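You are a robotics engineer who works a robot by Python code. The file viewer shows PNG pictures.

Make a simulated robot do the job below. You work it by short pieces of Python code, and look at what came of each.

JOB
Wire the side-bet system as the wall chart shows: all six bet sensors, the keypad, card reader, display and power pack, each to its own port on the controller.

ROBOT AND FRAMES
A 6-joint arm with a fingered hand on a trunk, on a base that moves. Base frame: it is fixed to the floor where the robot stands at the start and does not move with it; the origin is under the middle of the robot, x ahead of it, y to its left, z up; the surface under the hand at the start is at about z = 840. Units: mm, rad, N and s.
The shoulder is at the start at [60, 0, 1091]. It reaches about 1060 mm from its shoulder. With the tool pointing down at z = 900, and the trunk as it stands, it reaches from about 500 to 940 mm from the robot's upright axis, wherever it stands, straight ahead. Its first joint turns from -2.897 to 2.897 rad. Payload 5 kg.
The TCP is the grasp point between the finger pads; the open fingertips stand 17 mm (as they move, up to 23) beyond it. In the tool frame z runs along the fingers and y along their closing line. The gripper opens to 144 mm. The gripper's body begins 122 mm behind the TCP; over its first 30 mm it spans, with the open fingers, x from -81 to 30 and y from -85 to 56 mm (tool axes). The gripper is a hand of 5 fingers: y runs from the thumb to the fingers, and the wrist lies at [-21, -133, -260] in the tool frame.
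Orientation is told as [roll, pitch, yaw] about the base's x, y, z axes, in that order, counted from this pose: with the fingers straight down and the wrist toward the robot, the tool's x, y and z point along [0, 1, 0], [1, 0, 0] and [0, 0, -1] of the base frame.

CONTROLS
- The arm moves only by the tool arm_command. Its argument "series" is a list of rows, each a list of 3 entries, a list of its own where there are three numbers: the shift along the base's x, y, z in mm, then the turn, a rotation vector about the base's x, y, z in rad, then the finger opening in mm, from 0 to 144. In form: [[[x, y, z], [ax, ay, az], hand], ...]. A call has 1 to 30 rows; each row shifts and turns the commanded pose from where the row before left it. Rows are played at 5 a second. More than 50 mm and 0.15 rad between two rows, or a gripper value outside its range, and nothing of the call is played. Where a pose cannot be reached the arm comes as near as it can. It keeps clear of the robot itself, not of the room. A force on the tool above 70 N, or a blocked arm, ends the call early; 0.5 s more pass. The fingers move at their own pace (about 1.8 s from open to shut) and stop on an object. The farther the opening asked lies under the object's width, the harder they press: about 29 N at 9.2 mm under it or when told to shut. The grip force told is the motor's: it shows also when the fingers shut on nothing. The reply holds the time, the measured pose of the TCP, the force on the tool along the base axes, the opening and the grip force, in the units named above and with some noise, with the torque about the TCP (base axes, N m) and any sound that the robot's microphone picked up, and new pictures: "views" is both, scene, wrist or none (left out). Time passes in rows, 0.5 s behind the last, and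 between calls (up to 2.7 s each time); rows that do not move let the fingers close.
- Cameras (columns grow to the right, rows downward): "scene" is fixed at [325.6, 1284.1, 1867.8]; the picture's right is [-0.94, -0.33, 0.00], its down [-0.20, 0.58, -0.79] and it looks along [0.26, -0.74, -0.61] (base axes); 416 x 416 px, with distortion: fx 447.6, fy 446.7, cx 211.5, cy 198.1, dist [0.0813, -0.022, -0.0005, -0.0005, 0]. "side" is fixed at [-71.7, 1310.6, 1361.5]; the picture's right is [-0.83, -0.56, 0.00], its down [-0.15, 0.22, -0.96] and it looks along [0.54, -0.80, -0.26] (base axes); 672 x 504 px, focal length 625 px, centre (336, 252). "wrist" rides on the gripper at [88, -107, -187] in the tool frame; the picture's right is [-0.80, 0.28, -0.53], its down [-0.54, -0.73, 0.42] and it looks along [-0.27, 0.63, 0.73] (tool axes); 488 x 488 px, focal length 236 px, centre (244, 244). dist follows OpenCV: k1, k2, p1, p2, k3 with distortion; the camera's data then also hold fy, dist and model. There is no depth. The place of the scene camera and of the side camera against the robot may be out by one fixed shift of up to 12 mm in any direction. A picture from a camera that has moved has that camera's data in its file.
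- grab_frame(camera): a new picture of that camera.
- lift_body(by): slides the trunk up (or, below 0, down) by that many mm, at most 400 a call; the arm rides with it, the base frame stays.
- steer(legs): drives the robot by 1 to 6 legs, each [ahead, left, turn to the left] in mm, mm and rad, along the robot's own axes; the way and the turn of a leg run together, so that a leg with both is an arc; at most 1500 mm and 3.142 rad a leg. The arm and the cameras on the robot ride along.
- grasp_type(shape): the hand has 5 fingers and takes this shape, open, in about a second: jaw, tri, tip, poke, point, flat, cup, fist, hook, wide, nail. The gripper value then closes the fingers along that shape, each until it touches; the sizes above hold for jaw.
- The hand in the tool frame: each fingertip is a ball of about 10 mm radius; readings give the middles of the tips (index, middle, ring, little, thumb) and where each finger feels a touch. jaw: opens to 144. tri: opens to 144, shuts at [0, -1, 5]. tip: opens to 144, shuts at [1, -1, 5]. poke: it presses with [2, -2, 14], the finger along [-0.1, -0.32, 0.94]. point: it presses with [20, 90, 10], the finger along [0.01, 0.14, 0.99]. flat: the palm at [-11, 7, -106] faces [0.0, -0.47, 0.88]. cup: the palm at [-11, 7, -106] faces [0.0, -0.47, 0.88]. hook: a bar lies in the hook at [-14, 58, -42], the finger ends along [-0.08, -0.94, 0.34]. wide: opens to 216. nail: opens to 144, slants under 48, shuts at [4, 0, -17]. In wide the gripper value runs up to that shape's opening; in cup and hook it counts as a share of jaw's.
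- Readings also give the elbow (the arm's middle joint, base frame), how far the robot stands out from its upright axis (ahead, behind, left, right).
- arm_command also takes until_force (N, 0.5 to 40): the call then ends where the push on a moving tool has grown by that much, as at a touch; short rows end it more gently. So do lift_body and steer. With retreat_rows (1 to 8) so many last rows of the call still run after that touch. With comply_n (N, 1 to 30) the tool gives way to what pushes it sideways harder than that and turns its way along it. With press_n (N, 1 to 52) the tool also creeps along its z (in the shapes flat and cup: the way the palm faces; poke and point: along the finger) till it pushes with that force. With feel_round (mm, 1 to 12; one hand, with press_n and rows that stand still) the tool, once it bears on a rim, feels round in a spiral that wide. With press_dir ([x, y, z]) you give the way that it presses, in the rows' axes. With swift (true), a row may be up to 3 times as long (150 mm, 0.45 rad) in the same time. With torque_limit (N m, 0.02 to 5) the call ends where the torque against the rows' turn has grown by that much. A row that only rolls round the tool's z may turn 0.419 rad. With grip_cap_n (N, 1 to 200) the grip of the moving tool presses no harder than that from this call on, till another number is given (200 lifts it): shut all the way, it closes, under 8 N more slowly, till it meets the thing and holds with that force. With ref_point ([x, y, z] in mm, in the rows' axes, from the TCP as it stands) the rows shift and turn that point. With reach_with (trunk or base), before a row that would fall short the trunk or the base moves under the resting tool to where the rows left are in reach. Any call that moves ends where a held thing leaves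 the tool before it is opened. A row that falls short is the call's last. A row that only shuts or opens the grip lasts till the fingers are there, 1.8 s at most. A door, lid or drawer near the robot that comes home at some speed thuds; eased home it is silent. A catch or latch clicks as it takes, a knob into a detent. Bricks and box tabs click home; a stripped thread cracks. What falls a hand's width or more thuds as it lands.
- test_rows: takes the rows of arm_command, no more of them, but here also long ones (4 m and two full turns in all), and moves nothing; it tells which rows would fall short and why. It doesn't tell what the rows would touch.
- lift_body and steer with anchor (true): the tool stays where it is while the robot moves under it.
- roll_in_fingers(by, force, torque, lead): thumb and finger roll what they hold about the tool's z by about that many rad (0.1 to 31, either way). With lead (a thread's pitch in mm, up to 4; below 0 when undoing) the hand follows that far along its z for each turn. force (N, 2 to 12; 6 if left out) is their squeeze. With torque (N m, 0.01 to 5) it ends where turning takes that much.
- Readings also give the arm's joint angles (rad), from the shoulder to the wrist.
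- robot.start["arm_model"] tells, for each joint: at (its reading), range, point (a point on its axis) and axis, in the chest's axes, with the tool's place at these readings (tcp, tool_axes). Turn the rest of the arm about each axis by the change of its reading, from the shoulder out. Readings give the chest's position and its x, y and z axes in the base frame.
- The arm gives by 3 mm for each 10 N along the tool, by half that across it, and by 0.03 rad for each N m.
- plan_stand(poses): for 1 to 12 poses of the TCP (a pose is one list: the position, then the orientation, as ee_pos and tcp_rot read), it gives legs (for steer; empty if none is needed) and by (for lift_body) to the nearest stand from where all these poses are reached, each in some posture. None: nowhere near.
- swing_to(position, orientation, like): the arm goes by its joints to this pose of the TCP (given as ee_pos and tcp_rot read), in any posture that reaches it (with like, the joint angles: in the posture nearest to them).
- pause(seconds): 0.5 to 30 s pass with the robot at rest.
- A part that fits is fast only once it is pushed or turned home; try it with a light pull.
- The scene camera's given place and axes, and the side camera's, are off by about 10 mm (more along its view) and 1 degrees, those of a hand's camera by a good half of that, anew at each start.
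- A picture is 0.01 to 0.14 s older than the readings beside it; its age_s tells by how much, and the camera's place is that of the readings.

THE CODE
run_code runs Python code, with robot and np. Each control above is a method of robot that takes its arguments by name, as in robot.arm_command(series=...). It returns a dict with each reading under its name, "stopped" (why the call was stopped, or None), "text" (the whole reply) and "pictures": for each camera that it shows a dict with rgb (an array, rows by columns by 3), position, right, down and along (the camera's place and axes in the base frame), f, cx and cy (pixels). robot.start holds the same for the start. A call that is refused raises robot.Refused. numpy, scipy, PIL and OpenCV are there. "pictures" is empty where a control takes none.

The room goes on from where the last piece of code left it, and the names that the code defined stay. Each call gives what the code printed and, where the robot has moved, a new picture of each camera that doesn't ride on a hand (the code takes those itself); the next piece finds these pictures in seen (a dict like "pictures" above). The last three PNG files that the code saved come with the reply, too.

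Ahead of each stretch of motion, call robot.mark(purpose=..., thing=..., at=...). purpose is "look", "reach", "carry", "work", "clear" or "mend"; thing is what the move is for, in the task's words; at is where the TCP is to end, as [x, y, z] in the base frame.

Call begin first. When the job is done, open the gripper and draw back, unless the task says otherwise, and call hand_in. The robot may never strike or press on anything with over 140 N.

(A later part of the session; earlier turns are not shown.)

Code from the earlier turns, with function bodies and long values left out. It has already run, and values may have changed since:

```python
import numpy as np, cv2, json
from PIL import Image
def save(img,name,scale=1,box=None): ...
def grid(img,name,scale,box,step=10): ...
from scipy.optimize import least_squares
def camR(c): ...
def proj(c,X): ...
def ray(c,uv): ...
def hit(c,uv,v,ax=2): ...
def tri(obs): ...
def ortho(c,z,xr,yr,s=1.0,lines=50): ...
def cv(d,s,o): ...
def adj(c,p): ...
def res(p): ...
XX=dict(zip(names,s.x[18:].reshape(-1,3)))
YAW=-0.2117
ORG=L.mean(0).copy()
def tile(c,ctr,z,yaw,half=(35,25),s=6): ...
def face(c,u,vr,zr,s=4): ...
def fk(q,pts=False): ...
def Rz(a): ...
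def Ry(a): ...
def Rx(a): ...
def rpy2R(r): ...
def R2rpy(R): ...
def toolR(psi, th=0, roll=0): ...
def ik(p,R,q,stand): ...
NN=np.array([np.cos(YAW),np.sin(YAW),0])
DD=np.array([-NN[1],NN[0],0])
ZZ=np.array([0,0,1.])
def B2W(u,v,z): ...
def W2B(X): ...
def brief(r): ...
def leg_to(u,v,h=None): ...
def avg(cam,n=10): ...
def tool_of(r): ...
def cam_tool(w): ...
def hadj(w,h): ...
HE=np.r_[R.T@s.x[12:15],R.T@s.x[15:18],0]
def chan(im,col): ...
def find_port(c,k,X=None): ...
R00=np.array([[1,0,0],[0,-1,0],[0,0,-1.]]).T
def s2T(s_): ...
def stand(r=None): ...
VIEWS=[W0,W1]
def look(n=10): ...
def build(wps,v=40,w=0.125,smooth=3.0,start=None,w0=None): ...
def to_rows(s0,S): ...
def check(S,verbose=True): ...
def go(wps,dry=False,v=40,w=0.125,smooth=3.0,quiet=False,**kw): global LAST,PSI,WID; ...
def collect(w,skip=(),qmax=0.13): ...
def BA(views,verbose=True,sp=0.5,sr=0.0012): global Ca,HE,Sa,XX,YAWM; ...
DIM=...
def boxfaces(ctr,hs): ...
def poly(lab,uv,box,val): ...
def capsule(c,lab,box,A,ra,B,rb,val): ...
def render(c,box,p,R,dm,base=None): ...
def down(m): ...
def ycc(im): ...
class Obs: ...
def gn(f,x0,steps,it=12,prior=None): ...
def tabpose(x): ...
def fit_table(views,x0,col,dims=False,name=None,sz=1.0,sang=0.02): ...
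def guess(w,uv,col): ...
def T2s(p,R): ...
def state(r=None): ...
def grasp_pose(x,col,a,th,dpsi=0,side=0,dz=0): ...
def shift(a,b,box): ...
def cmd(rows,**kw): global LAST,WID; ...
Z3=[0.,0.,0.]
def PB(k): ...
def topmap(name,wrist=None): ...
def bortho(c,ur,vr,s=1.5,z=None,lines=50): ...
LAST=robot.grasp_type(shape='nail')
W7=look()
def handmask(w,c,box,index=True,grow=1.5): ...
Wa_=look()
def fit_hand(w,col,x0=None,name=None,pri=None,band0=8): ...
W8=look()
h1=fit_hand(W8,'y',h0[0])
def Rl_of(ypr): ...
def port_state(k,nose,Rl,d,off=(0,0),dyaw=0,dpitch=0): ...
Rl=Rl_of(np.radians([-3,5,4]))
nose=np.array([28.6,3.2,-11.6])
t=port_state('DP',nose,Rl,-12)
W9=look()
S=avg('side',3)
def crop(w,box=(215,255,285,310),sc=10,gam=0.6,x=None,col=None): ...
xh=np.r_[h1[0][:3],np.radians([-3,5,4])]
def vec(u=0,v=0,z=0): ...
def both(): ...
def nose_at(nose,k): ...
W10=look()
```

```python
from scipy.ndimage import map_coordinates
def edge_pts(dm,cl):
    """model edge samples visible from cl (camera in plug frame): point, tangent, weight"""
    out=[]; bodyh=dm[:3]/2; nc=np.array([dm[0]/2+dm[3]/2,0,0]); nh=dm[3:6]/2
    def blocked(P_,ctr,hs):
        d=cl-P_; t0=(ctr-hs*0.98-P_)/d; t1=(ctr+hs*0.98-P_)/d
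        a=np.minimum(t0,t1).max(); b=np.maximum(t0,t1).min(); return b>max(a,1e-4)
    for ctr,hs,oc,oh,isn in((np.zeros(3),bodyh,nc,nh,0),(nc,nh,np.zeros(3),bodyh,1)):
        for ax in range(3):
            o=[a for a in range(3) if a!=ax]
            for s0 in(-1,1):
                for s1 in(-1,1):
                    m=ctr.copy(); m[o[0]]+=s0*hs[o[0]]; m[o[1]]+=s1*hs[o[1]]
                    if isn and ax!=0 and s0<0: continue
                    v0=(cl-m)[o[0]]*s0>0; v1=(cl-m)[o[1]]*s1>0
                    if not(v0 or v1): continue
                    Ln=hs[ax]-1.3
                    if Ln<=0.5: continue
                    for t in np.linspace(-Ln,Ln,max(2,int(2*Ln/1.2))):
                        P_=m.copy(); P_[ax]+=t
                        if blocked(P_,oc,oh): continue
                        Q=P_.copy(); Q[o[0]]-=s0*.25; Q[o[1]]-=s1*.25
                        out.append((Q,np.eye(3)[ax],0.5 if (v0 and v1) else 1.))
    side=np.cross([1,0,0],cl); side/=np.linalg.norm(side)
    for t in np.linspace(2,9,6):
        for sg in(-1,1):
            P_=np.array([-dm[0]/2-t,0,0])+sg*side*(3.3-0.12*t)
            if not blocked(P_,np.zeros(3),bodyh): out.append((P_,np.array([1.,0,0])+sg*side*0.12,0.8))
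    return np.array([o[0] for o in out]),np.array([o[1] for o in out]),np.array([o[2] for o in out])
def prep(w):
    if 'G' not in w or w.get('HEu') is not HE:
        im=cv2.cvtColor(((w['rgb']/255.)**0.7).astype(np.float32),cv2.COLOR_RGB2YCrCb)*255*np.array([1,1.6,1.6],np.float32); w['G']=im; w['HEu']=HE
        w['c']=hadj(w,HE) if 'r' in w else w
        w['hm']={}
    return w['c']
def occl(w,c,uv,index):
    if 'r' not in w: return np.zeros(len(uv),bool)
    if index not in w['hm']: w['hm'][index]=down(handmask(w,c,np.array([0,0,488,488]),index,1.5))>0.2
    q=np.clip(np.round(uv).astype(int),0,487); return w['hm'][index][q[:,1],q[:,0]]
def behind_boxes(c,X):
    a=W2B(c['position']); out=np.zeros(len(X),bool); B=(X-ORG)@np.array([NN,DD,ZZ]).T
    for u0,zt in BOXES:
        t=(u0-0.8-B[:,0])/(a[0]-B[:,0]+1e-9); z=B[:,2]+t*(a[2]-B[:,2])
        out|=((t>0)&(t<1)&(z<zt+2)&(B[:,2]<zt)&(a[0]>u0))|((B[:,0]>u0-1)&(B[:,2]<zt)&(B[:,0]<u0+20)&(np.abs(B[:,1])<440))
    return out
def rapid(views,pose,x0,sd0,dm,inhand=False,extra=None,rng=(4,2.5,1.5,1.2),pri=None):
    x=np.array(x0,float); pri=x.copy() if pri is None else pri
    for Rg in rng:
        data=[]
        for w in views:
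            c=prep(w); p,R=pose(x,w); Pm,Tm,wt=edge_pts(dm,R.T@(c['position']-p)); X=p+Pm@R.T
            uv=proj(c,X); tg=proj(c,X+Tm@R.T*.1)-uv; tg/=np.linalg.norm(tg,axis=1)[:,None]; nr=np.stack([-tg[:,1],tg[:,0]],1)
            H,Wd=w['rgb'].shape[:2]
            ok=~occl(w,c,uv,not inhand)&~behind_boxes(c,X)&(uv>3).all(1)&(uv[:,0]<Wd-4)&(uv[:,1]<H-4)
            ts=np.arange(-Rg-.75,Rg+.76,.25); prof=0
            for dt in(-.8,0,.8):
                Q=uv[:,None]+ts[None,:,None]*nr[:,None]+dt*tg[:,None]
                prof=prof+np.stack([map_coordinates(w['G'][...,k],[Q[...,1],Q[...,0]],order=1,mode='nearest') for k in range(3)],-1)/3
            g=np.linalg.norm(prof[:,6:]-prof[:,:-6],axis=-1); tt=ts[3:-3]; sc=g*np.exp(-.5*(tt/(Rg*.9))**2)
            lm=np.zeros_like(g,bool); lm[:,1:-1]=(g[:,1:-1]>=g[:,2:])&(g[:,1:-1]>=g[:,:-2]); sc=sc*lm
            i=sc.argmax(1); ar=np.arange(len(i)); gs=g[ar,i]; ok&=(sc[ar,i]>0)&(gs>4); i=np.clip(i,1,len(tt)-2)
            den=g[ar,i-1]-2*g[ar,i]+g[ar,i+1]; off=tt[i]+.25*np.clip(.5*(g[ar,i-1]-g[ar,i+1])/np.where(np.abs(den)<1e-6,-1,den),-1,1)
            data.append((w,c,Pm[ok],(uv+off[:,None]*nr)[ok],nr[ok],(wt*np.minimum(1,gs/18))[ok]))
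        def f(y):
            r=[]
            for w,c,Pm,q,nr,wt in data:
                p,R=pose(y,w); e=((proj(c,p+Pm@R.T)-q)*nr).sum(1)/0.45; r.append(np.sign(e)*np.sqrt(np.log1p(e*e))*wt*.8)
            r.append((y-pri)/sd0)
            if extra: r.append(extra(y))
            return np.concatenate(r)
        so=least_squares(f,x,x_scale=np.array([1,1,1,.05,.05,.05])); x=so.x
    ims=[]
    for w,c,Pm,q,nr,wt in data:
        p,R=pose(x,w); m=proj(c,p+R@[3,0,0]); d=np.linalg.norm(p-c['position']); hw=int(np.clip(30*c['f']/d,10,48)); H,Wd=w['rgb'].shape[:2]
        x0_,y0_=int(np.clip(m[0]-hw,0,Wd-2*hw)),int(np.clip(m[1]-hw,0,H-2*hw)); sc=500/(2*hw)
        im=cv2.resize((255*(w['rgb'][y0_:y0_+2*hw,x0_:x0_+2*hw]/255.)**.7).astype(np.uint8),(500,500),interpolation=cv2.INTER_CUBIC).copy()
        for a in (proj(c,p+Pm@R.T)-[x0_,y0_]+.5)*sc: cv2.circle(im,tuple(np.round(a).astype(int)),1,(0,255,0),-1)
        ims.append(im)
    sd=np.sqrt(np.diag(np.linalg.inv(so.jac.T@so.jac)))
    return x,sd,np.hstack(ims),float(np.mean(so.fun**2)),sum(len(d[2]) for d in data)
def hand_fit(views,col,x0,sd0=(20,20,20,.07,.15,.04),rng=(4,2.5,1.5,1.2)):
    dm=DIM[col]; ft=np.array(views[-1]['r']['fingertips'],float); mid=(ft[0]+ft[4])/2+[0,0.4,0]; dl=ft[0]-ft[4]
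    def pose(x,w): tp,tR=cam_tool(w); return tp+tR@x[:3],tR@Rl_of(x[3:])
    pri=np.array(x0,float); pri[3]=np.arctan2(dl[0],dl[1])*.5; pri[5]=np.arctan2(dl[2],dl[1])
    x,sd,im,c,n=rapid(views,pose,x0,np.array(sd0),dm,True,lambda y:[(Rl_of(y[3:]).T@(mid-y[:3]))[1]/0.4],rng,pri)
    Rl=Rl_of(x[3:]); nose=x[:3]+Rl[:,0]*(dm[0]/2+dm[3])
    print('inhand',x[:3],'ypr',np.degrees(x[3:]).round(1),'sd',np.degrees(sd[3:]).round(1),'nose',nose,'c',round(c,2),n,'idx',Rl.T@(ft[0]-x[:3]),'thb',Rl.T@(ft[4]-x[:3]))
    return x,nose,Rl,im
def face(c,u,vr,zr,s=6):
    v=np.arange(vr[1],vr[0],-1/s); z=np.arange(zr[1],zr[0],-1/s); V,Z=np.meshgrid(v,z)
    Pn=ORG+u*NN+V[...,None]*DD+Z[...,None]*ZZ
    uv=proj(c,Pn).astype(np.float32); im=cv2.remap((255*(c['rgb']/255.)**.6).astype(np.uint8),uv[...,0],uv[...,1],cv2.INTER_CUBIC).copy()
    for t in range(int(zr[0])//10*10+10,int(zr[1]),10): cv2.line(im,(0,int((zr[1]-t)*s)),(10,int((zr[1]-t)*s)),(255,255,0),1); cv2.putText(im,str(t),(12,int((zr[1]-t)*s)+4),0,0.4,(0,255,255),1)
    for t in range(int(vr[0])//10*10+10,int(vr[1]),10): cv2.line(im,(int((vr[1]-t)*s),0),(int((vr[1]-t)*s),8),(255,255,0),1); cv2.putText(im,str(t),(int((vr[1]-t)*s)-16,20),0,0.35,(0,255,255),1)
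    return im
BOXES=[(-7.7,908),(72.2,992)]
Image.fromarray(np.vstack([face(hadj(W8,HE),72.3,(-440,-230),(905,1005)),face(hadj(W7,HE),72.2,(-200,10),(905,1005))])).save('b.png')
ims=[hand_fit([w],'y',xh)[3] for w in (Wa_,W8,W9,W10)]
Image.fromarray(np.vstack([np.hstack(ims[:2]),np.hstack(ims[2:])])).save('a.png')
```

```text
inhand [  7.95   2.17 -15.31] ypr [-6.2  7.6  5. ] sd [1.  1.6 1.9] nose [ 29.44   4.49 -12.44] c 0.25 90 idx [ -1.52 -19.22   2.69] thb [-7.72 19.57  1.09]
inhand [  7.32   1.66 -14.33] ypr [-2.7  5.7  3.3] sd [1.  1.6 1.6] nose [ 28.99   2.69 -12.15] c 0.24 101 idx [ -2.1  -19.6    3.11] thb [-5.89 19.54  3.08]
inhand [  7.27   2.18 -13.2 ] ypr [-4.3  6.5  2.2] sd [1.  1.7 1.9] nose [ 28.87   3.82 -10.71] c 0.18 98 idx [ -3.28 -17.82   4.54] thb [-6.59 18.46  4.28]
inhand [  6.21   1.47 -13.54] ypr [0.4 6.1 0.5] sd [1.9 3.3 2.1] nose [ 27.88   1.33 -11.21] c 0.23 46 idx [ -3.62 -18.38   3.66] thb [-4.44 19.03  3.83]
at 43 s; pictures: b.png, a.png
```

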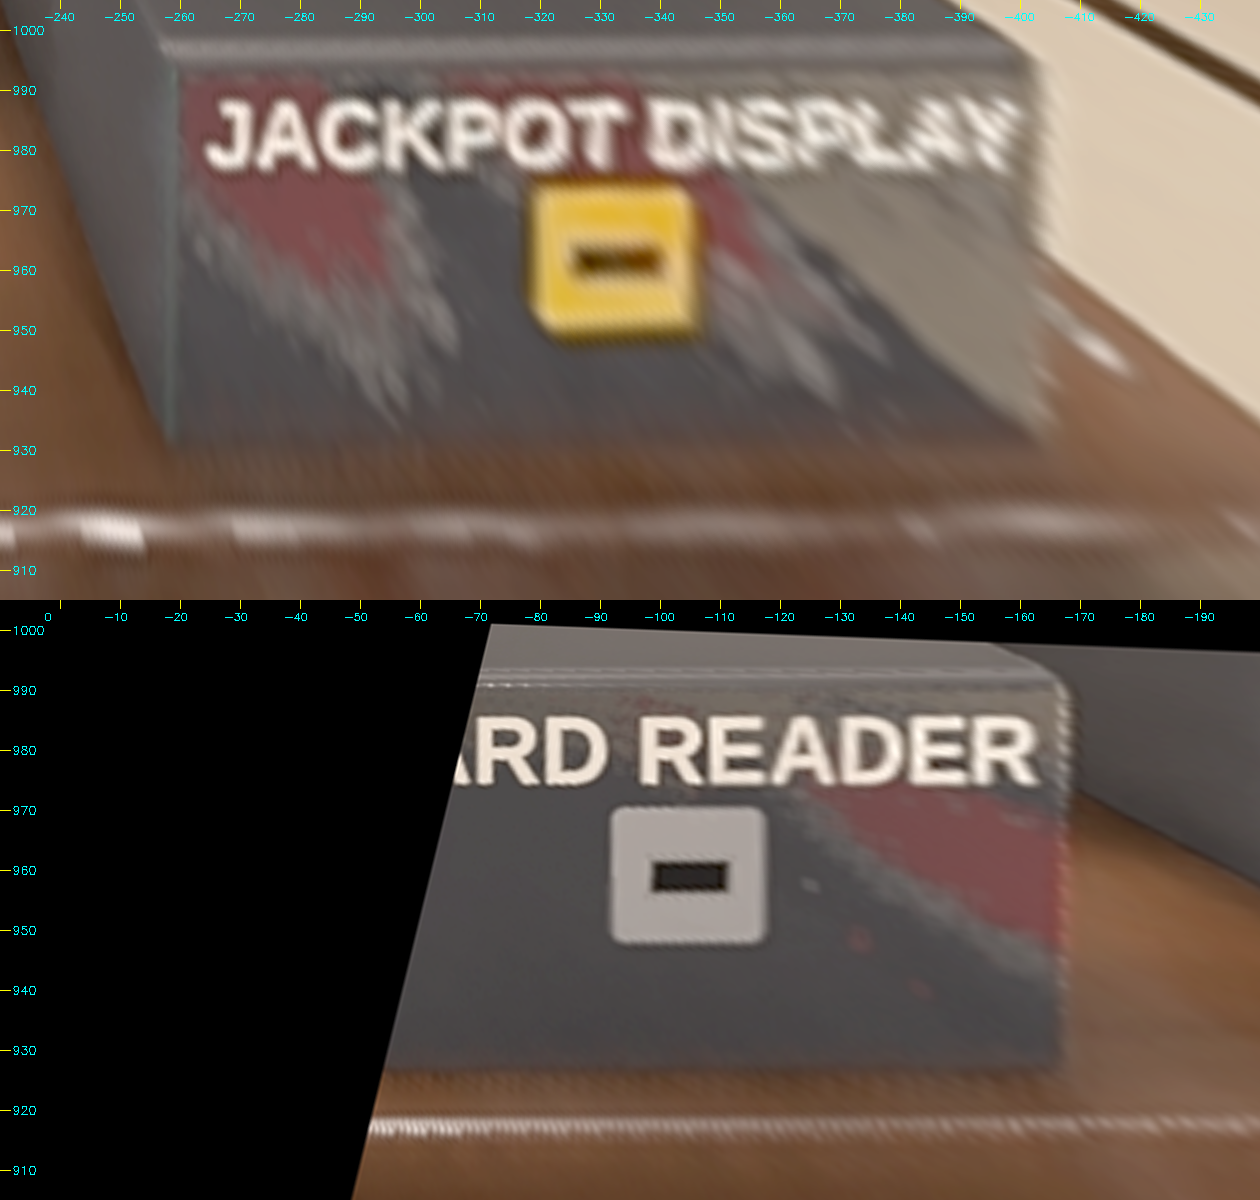

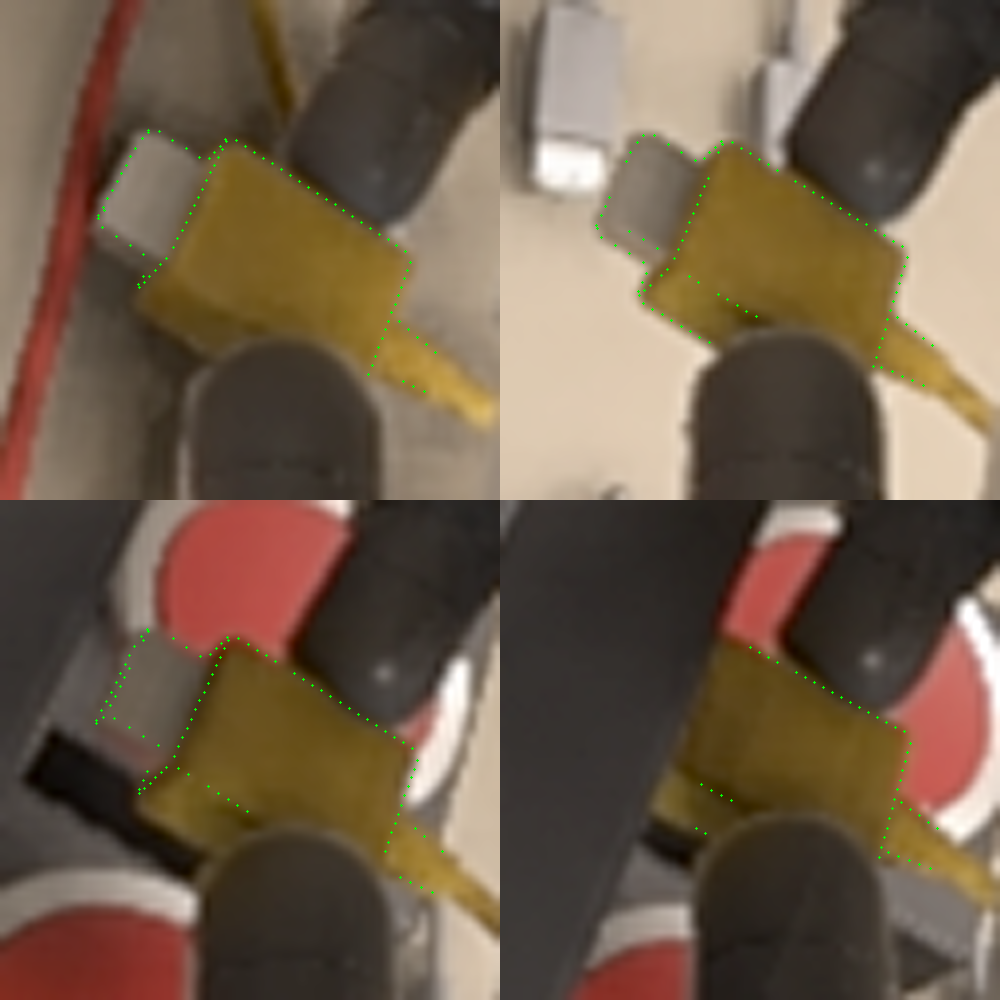

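```python
cmd([[vec(1.5),Z3,0.]]*7,until_force=8)
print(nose_at(nose,'DP'),LAST['fingertips'])
W11=look(); h=hand_fit([W11],'y',[6.2,1.5,-13.5,0,.1,0]); Image.fromarray(np.hstack([crop(W10),crop(W11)])).save('a.png')
S=avg('side',3); grid(S['rgb'],'c.png',14,(340,190,410,245),5)
```

```text
t 44.8 stop None pos [  55.3 -331.7  947. ] F [-7.3 -0.3  0.8] T [ 0.   -0.1  -0.01] w 17.6 g 11.8
   > touch: [[1.3, 13.7, -13.0], -, -, -, [0.2, -7.2, -14.2]]
   > joints allow a turn about the tool's z of: [0.175, -1.92]
[11.49 -0.08  0.63] [[2.8, 21.6, -16.0], [-12.1, -2.9, -82.7], [-36.2, -5.7, -92.4], [-52.9, -7.8, -99.8], [2.0, -15.6, -19.7]]
inhand [  6.47   2.72 -11.63] ypr [ 2.  10.1  5.7] sd [3.5 6.7 2.3] nose [27.92  1.97 -7.79] c 0.11 11 idx [ -5.04 -18.3    5.38] thb [-5.19 19.09  5.41]
at 45 s; pictures: scene, side, a.png, c.png
```

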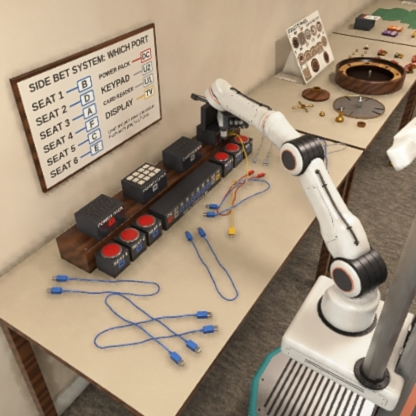

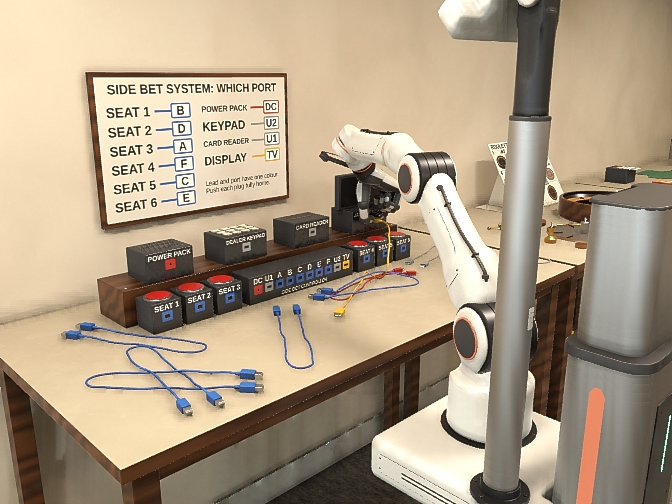

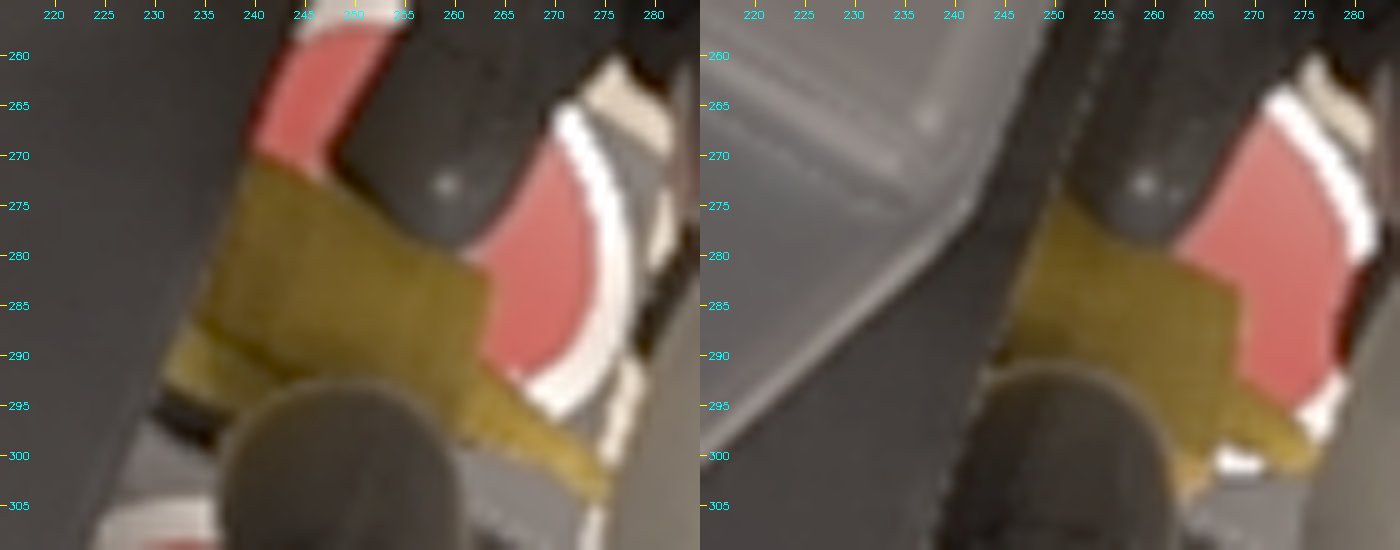

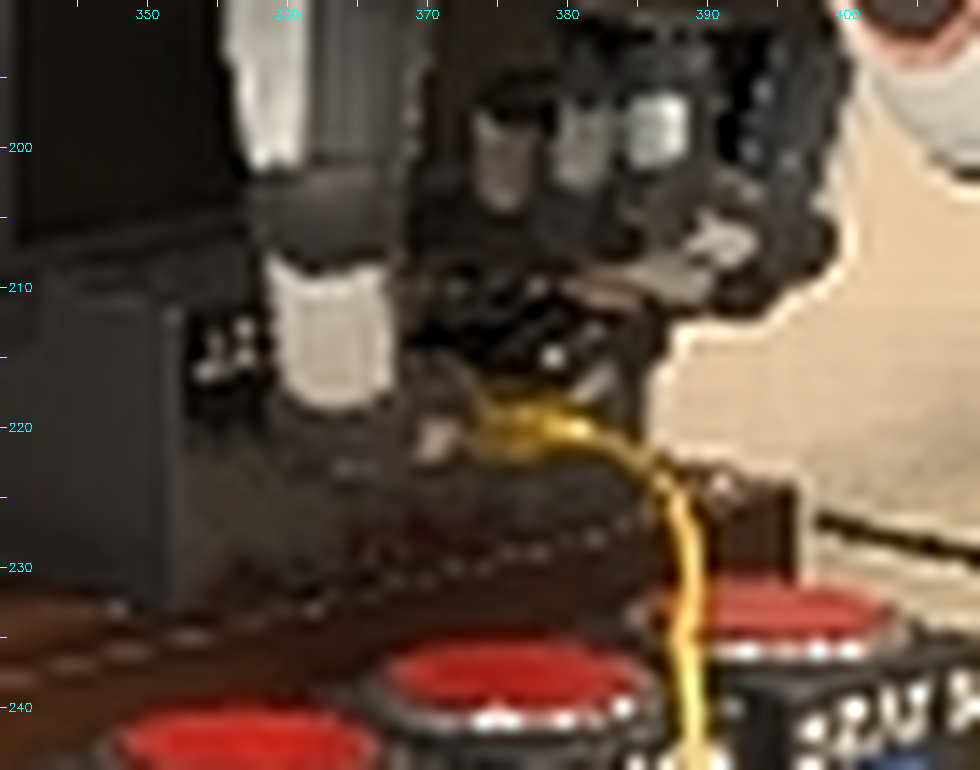

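```python
cmd([[Z3,Z3,0.]]+[[vec(1.2),Z3,0.]]*5,until_force=12,grip_cap_n=28)
print(nose_at(nose,'DP'),LAST['fingertips'])
W12=look(); Image.fromarray(np.hstack([crop(W11),crop(W12)])).save('a.png')
S=avg('side',3); grid(S['rgb'],'c.png',14,(340,190,410,245),5)
```

```text
t 46.9 stop None pos [  59.7 -333.4  945.9] F [-15.2   2.6   1.8] T [ 0.01 -0.17 -0.04] w 16.6 g 28.4
   > touch: [[-2.0, 14.7, -8.9], -, -, -, [-2.6, -7.0, -12.0]]
   > joints allow a turn about the tool's z of: [0.175, -1.745]
[15.08 -0.55 -0.12] [[3.0, 20.3, -14.8], [-11.4, -2.7, -83.9], [-35.5, -5.5, -93.2], [-52.9, -7.8, -99.8], [0.1, -14.9, -19.5]]
at 47 s; pictures: scene, side, a.png, c.png
```

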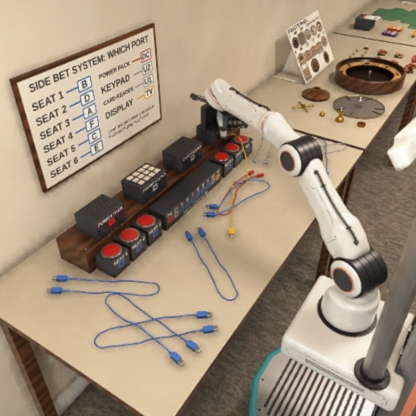

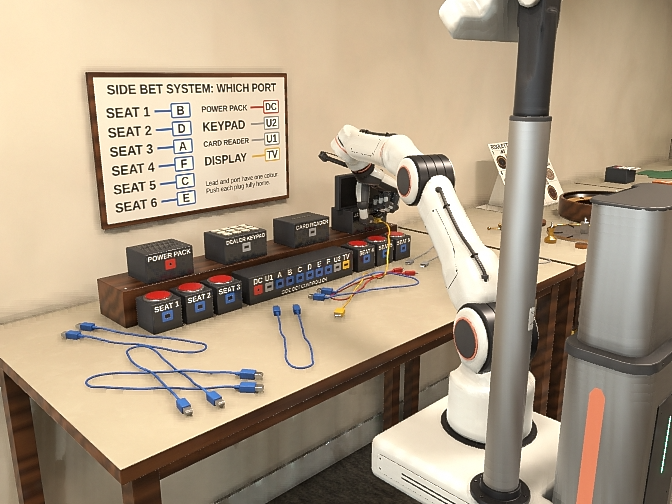

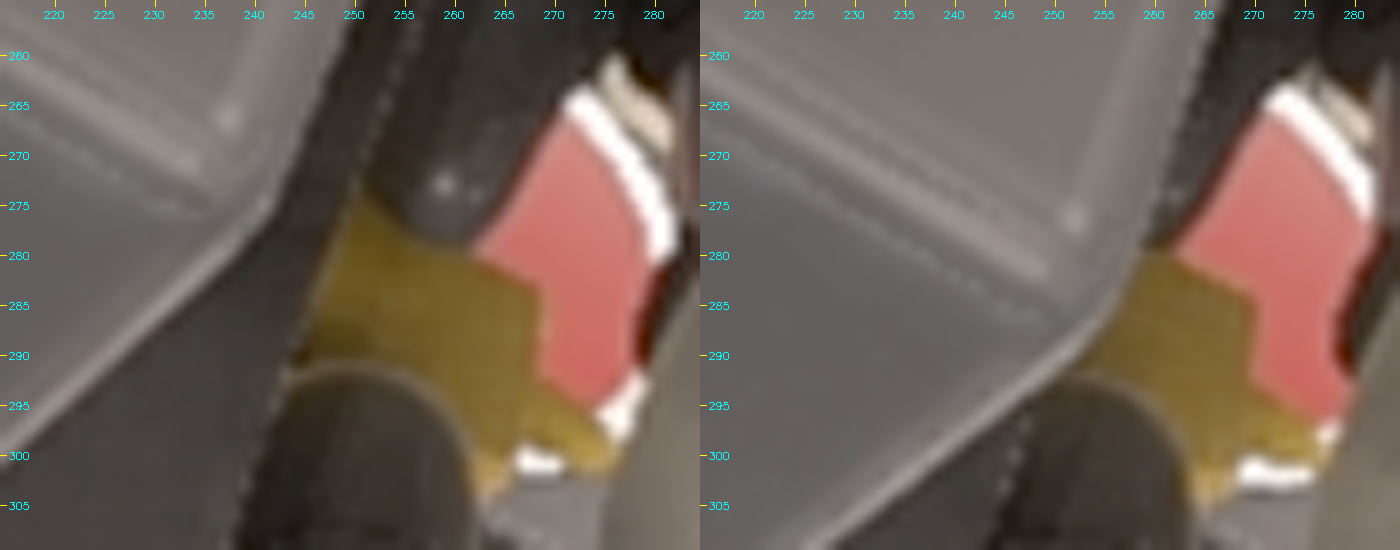

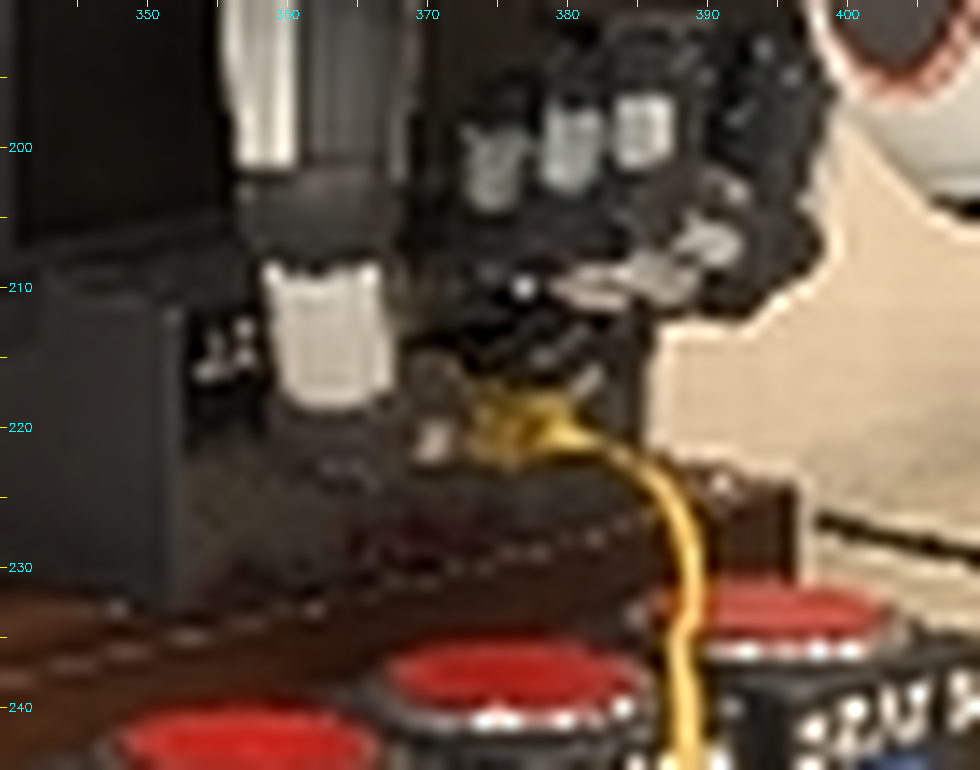

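```python
MIDN=np.array([3.3,0,-17.5]); MIDT=np.array([0.3,-0.4,5.2])
def bs(u,v,z,psi=0,th=0,roll=0,mid=MIDN):
    R=toolR(YAW+psi,th,roll); return np.r_[W2B(B2W(u,v,z)-R@mid),psi,th,roll]
cmd([[vec(-2.5),Z3,29.]])
print(LAST['fingertips'],both())
b=PB('DP'); t=bs(b[0]-27-4-13,b[1],b[2]+2,0,0.27,-0.04)
go([(*t,29,8)],smooth=1.5,w=0.06)
print(LAST['fingertips'],both())
W13=look(); Image.fromarray(crop(W13,(180,230,300,330))).save('a.png'); save(W13['rgb'],'b.png',2)
```

```text
t 47.5 stop None pos [  60.8 -331.5  946.5] F [-5.3  0.2  0.9] T [-0.03 -0.17 -0.18] w 18.1 g 0.1
   > touch: [[11.8, 52.7, -33.4], -, -, -, [0.6, -6.4, -18.0]]
   > joints allow a turn about the tool's z of: [0.175, -1.745]
[[3.5, 22.0, -14.9], [-11.4, -2.7, -83.9], [-35.5, -5.5, -93.2], [-52.9, -7.8, -99.8], [0.5, -16.8, -19.2]] [  61.11 -332.54  946.18    0.05    0.08   -0.07]
rows 6 ikerr 0.0 margins [2.39 1.32 0.82 1.82 1.47 1.85] min|j6| 1.09 maxstep 0.09 end [ 0.47  0.53  0.    1.22 -0.91  1.09  1.15]
t 49.5 stop None pos [  30.8 -332.3  946.2] F [0.9 0.9 0.3] T [-0.03  0.03  0.01] w 30.1 g 0.1
   > joints allow a turn about the tool's z of: [0.698, -0.698]
[[3.0, 25.0, -15.8], [-12.4, -4.6, -67.4], [-35.1, -9.2, -78.8], [-52.1, -11.7, -88.2], [2.5, -26.2, -18.1]] [  31.26 -332.73  945.06    0.01    0.27   -0.03]
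at 50 s; pictures: scene, side, a.png, b.png
```

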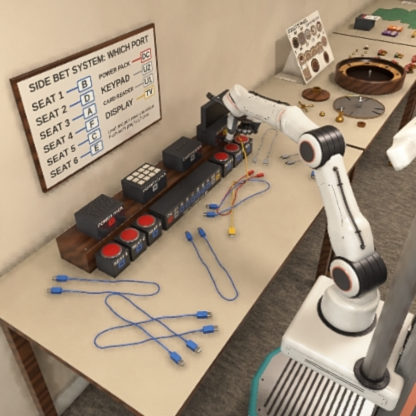

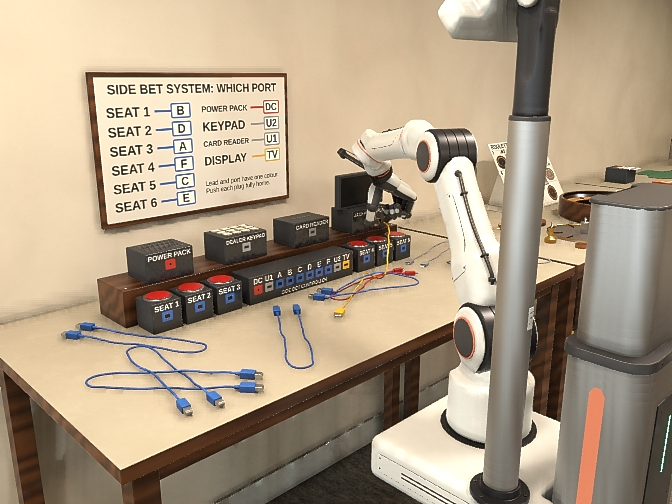

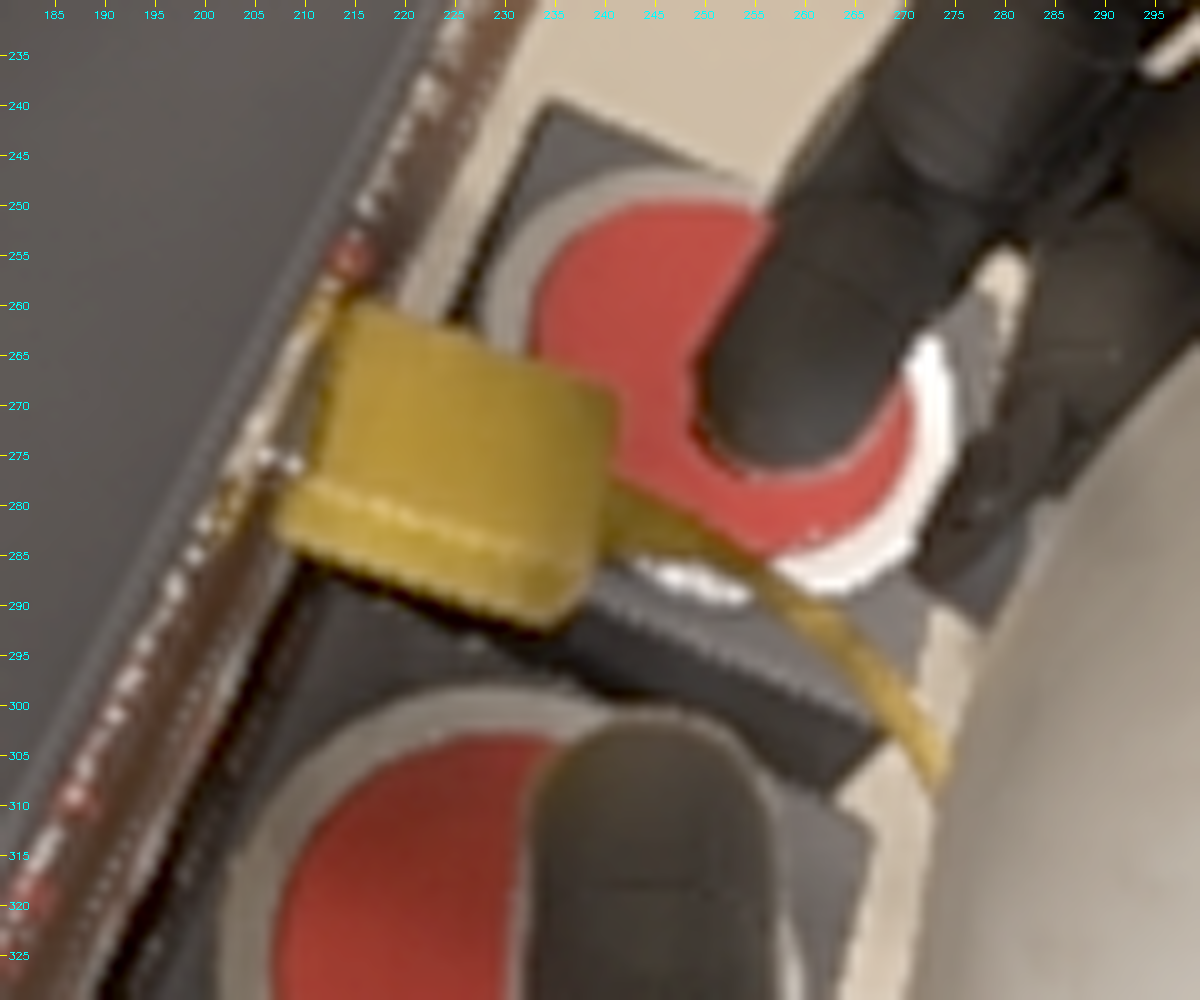

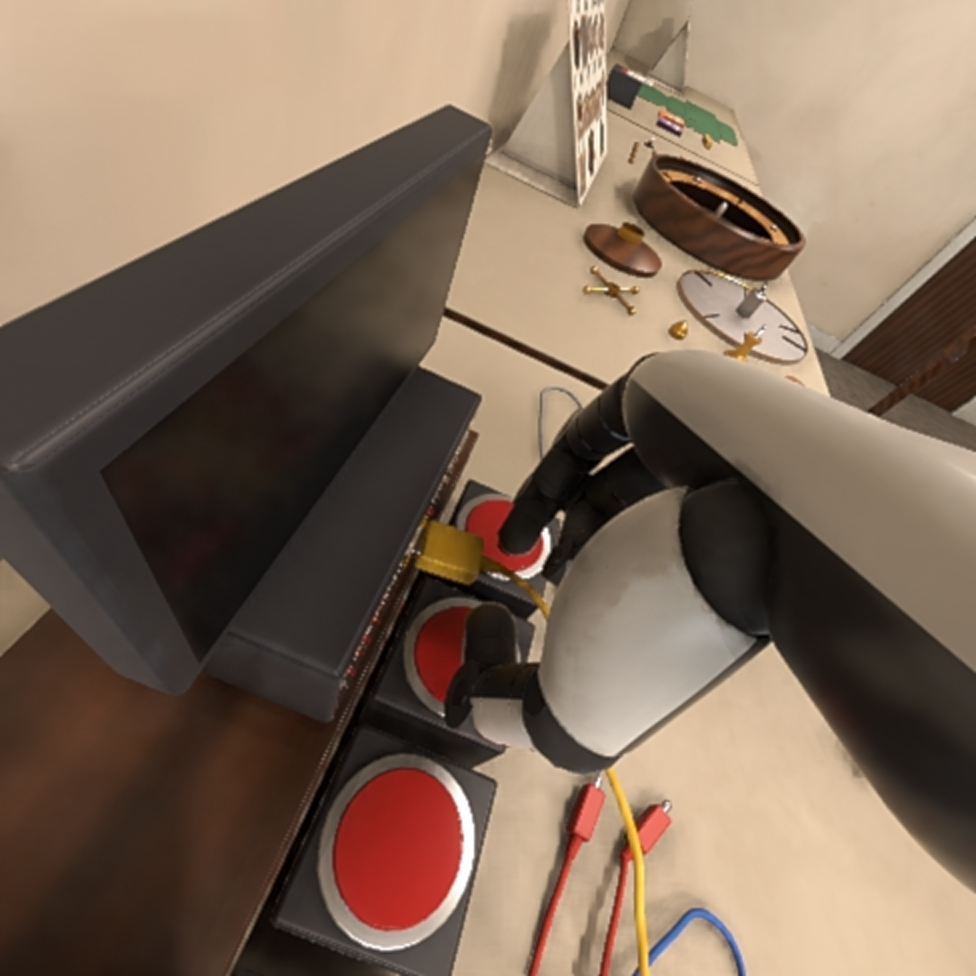

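```python
def port_fit(views,k,col,d0=6,yaw0=0,pit0=0,rng=(4,2.5,1.5,1.2)):
    """plug in port k: x = gap body-face, v,z offset of axis at the face, yaw,pitch,roll"""
    dm=DIM[col]
    def pose(x,w=None):
        R=Rz(YAW+x[3])@Ry(x[4])@Rx(x[5]); return XX[k]+x[1]*DD+x[2]*ZZ-R[:,0]*(dm[0]/2+x[0]),R
    x0=np.array([dm[3]-d0,0,0,yaw0,pit0,0]); pri=x0.copy(); pri[4]=0
    x,sd,im,c,n=rapid(views,pose,x0,np.array([10,1.2,.6,.2,.08,.04]),dm,False,None,rng,pri)
    print(k,'gap',round(x[0],2),'off',x[1:3],'ypr',np.degrees(x[3:]).round(1),'sd',sd[:3],np.degrees(sd[3:]).round(1),'c',round(c,2),n)
    return x,pose(x),im
x,(p,R),im=port_fit([W13],'DP','y',5,np.radians(12))
print(W2B(p-R[:,0]*13.5),W2B(p-R[:,0]*23))
Image.fromarray(im).save('a.png')
Image.fromarray(bortho(hadj(W13,HE),(0,100),(-400,-260),s=8,z=965.4,lines=10)).save('b.png')
S=avg('side',3); grid(S['rgb'],'c.png',14,(340,190,410,245),5)
```

```text
DP gap 2.16 off [0.46 0.01] ypr [ 5.6 -0.6  1.2] sd [0.13 0.41 0.53] [1.  1.6 1.4] c 0.17 98
[  43.38 -335.97  960.13] [  33.92 -336.89  960.03]
at 50 s; pictures: a.png, b.png, c.png
```

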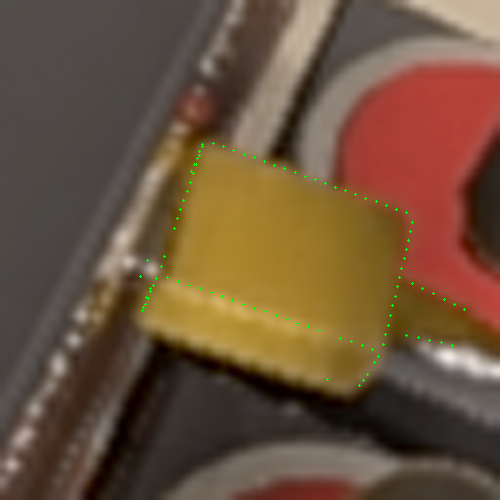

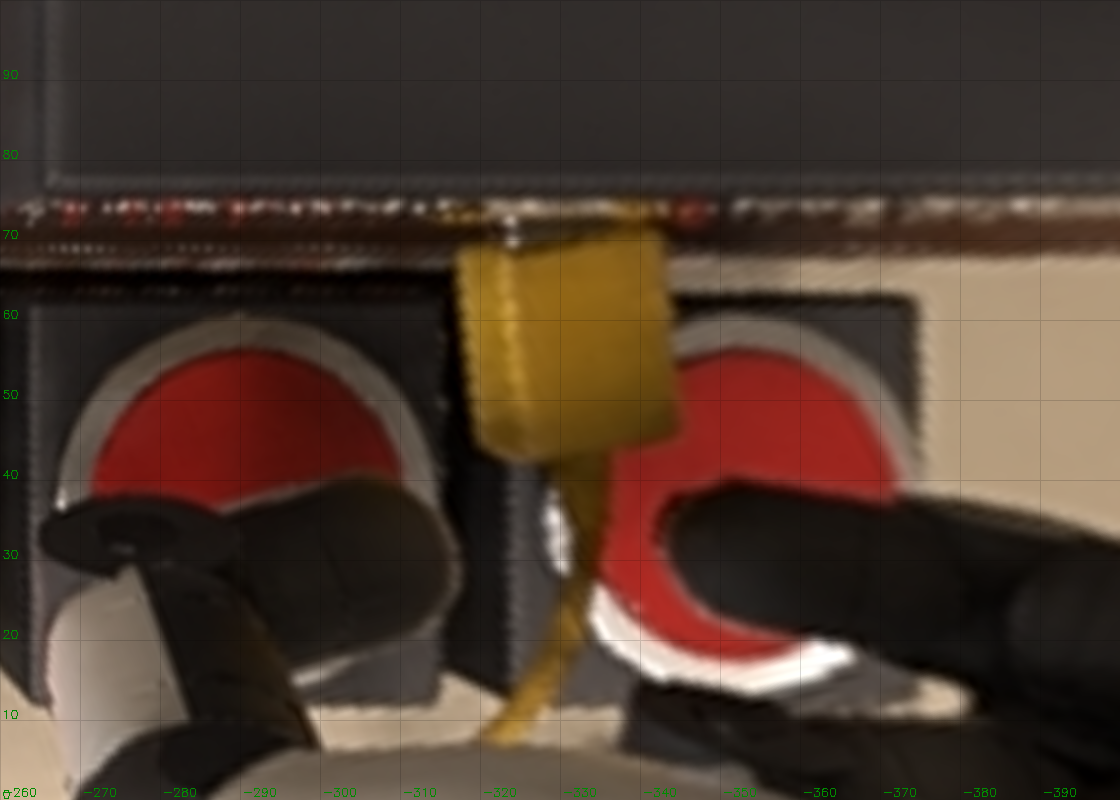

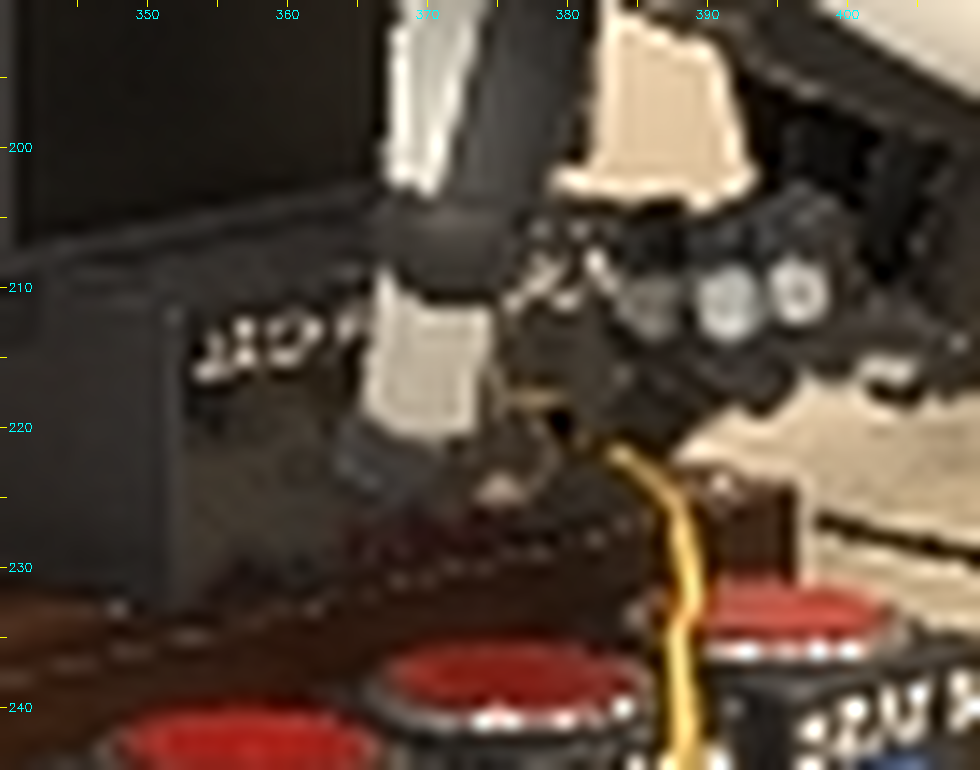

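```python
cmd([[vec(0,-1.5),Z3,9.],[Z3,Z3,9.]]+[[vec(1.5),Z3,9.]]*9,until_force=10)
print(LAST['fingertips'],both())
W14=look(); x,(p,R),im=port_fit([W14],'DP','y',7,np.radians(2))
Image.fromarray(im).save('a.png')
Image.fromarray(bortho(hadj(W14,HE),(0,100),(-400,-260),s=8,z=965.4,lines=10)).save('b.png')
```

```text
t 52.0 stop stopped in row 10: the force on the tool changed by as much as was asked; the commanded pose now lies on the row's line, as far along as the tool got pos [  36.2 -334.   945.2] F [-4.8 -0.2  0. ] T [-0.01 -0.08 -0.06] w 6.9 g 1.3
   > touch: [[8.8, 9.9, -12.8], -, -, -, [9.2, -7.7, -10.2]]
   > joints allow a turn about the tool's z of: [0.524, -0.698]
   > stopped in row 10: the force on the tool changed by as much as was asked; the commanded pose now lies on the row's line, as far along as the tool got
[[4.0, 12.5, -15.1], [-11.9, -4.5, -72.3], [-34.8, -9.1, -83.4], [-51.2, -11.0, -91.4], [3.5, -15.1, -17.4]] [  36.18 -334.86  945.48    0.      0.27   -0.03]
DP gap 2.64 off [1.54 0.18] ypr [-0.4  7.7 -1. ] sd [0.17 0.42 0.57] [1.1 1.7 1.6] c 0.33 68
at 52 s; pictures: scene, side, a.png, b.png
```

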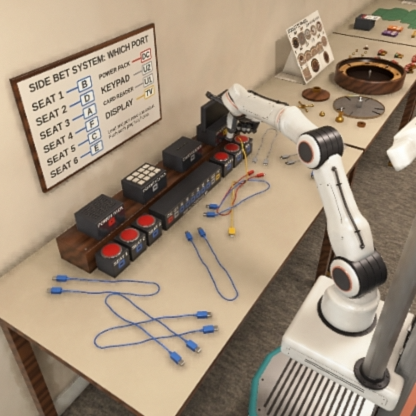

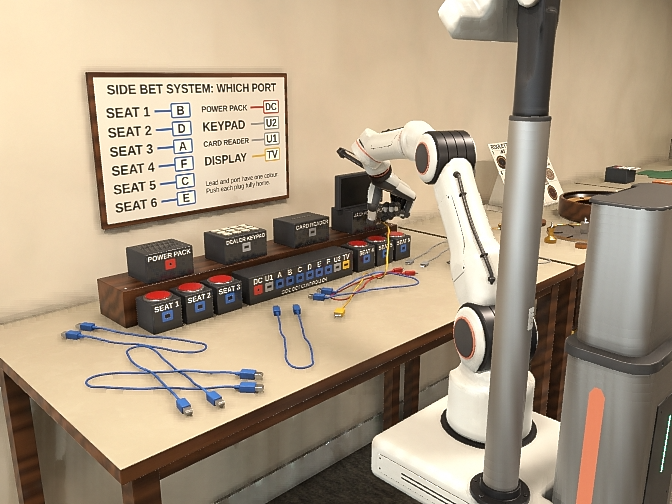

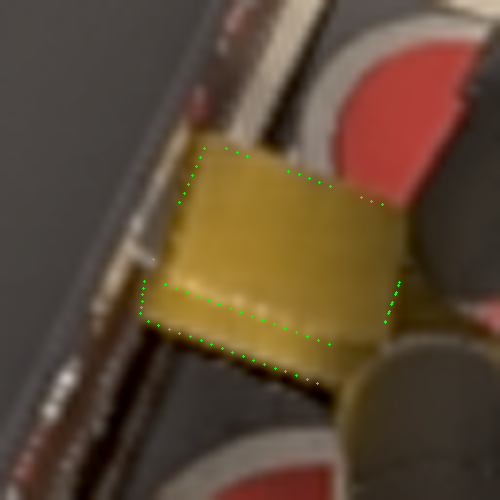

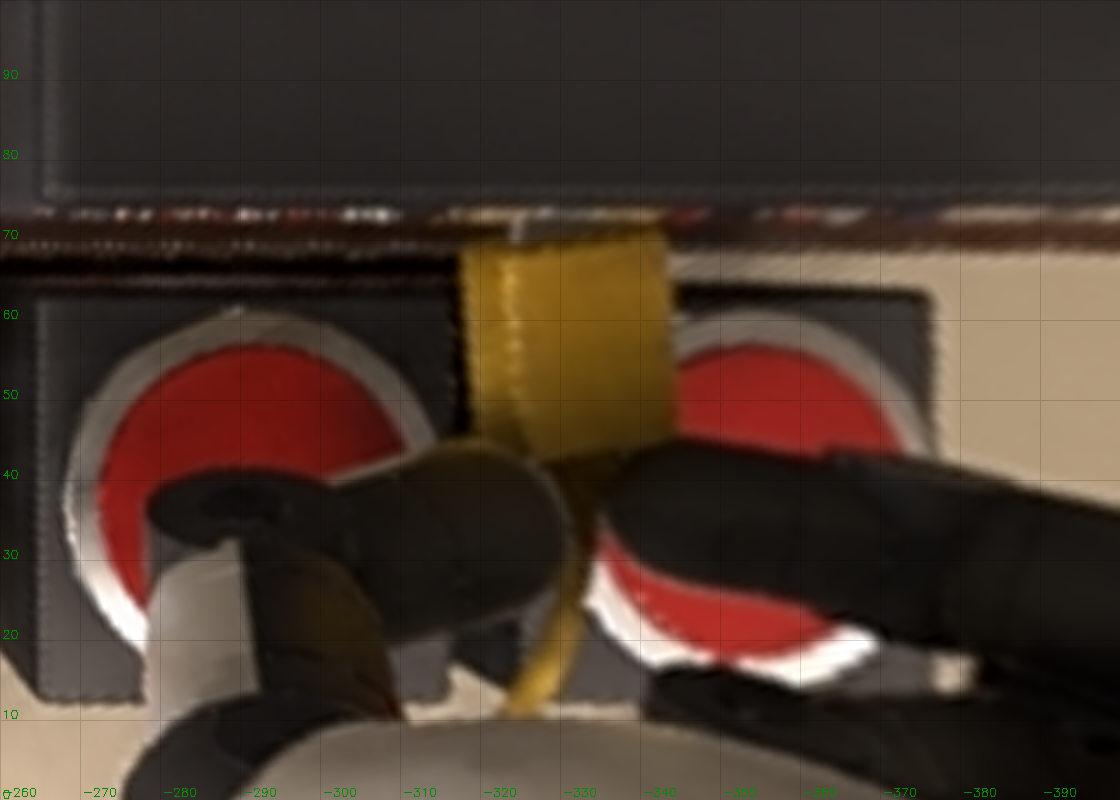

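```python
cmd([[vec(1.0),Z3,9.]]*9,until_force=20)
print(LAST['fingertips'],both())
W15=look(); x,(p,R),im=port_fit([W15],'DP','y',8,np.radians(0))
Image.fromarray(im).save('a.png')
Image.fromarray(bortho(hadj(W15,HE),(0,100),(-400,-260),s=8,z=965.4,lines=10)).save('b.png')
```

```text
t 54.5 stop stopped in row 9: the force on the tool changed by as much as was asked; the commanded pose now lies on the row's line, as far along as the tool got pos [  36.9 -335.8  946.7] F [-8.4 -0.2  1.9] T [ 0.02 -0.13 -0.05] w 7.0 g 0.8
   > touch: [[10.1, 11.3, -13.3], -, -, -, [9.5, -8.4, -16.0]]
   > joints allow a turn about the tool's z of: [0.524, -0.698]
   > stopped in row 9: the force on the tool changed by as much as was asked; the commanded pose now lies on the row's line, as far along as the tool got
[[4.1, 14.1, -16.8], [-12.3, -6.2, -69.7], [-35.6, -11.0, -79.8], [-51.7, -11.0, -89.2], [2.4, -15.4, -17.2]] [  37.07 -335.58  946.63   -0.      0.27   -0.04]
DP gap 2.25 off [ 1.44 -0.1 ] ypr [3.  3.2 0.4] sd [0.2  0.37 0.56] [1.3 2.5 1.6] c 0.21 65
at 54 s; pictures: scene, side, a.png, b.png
```

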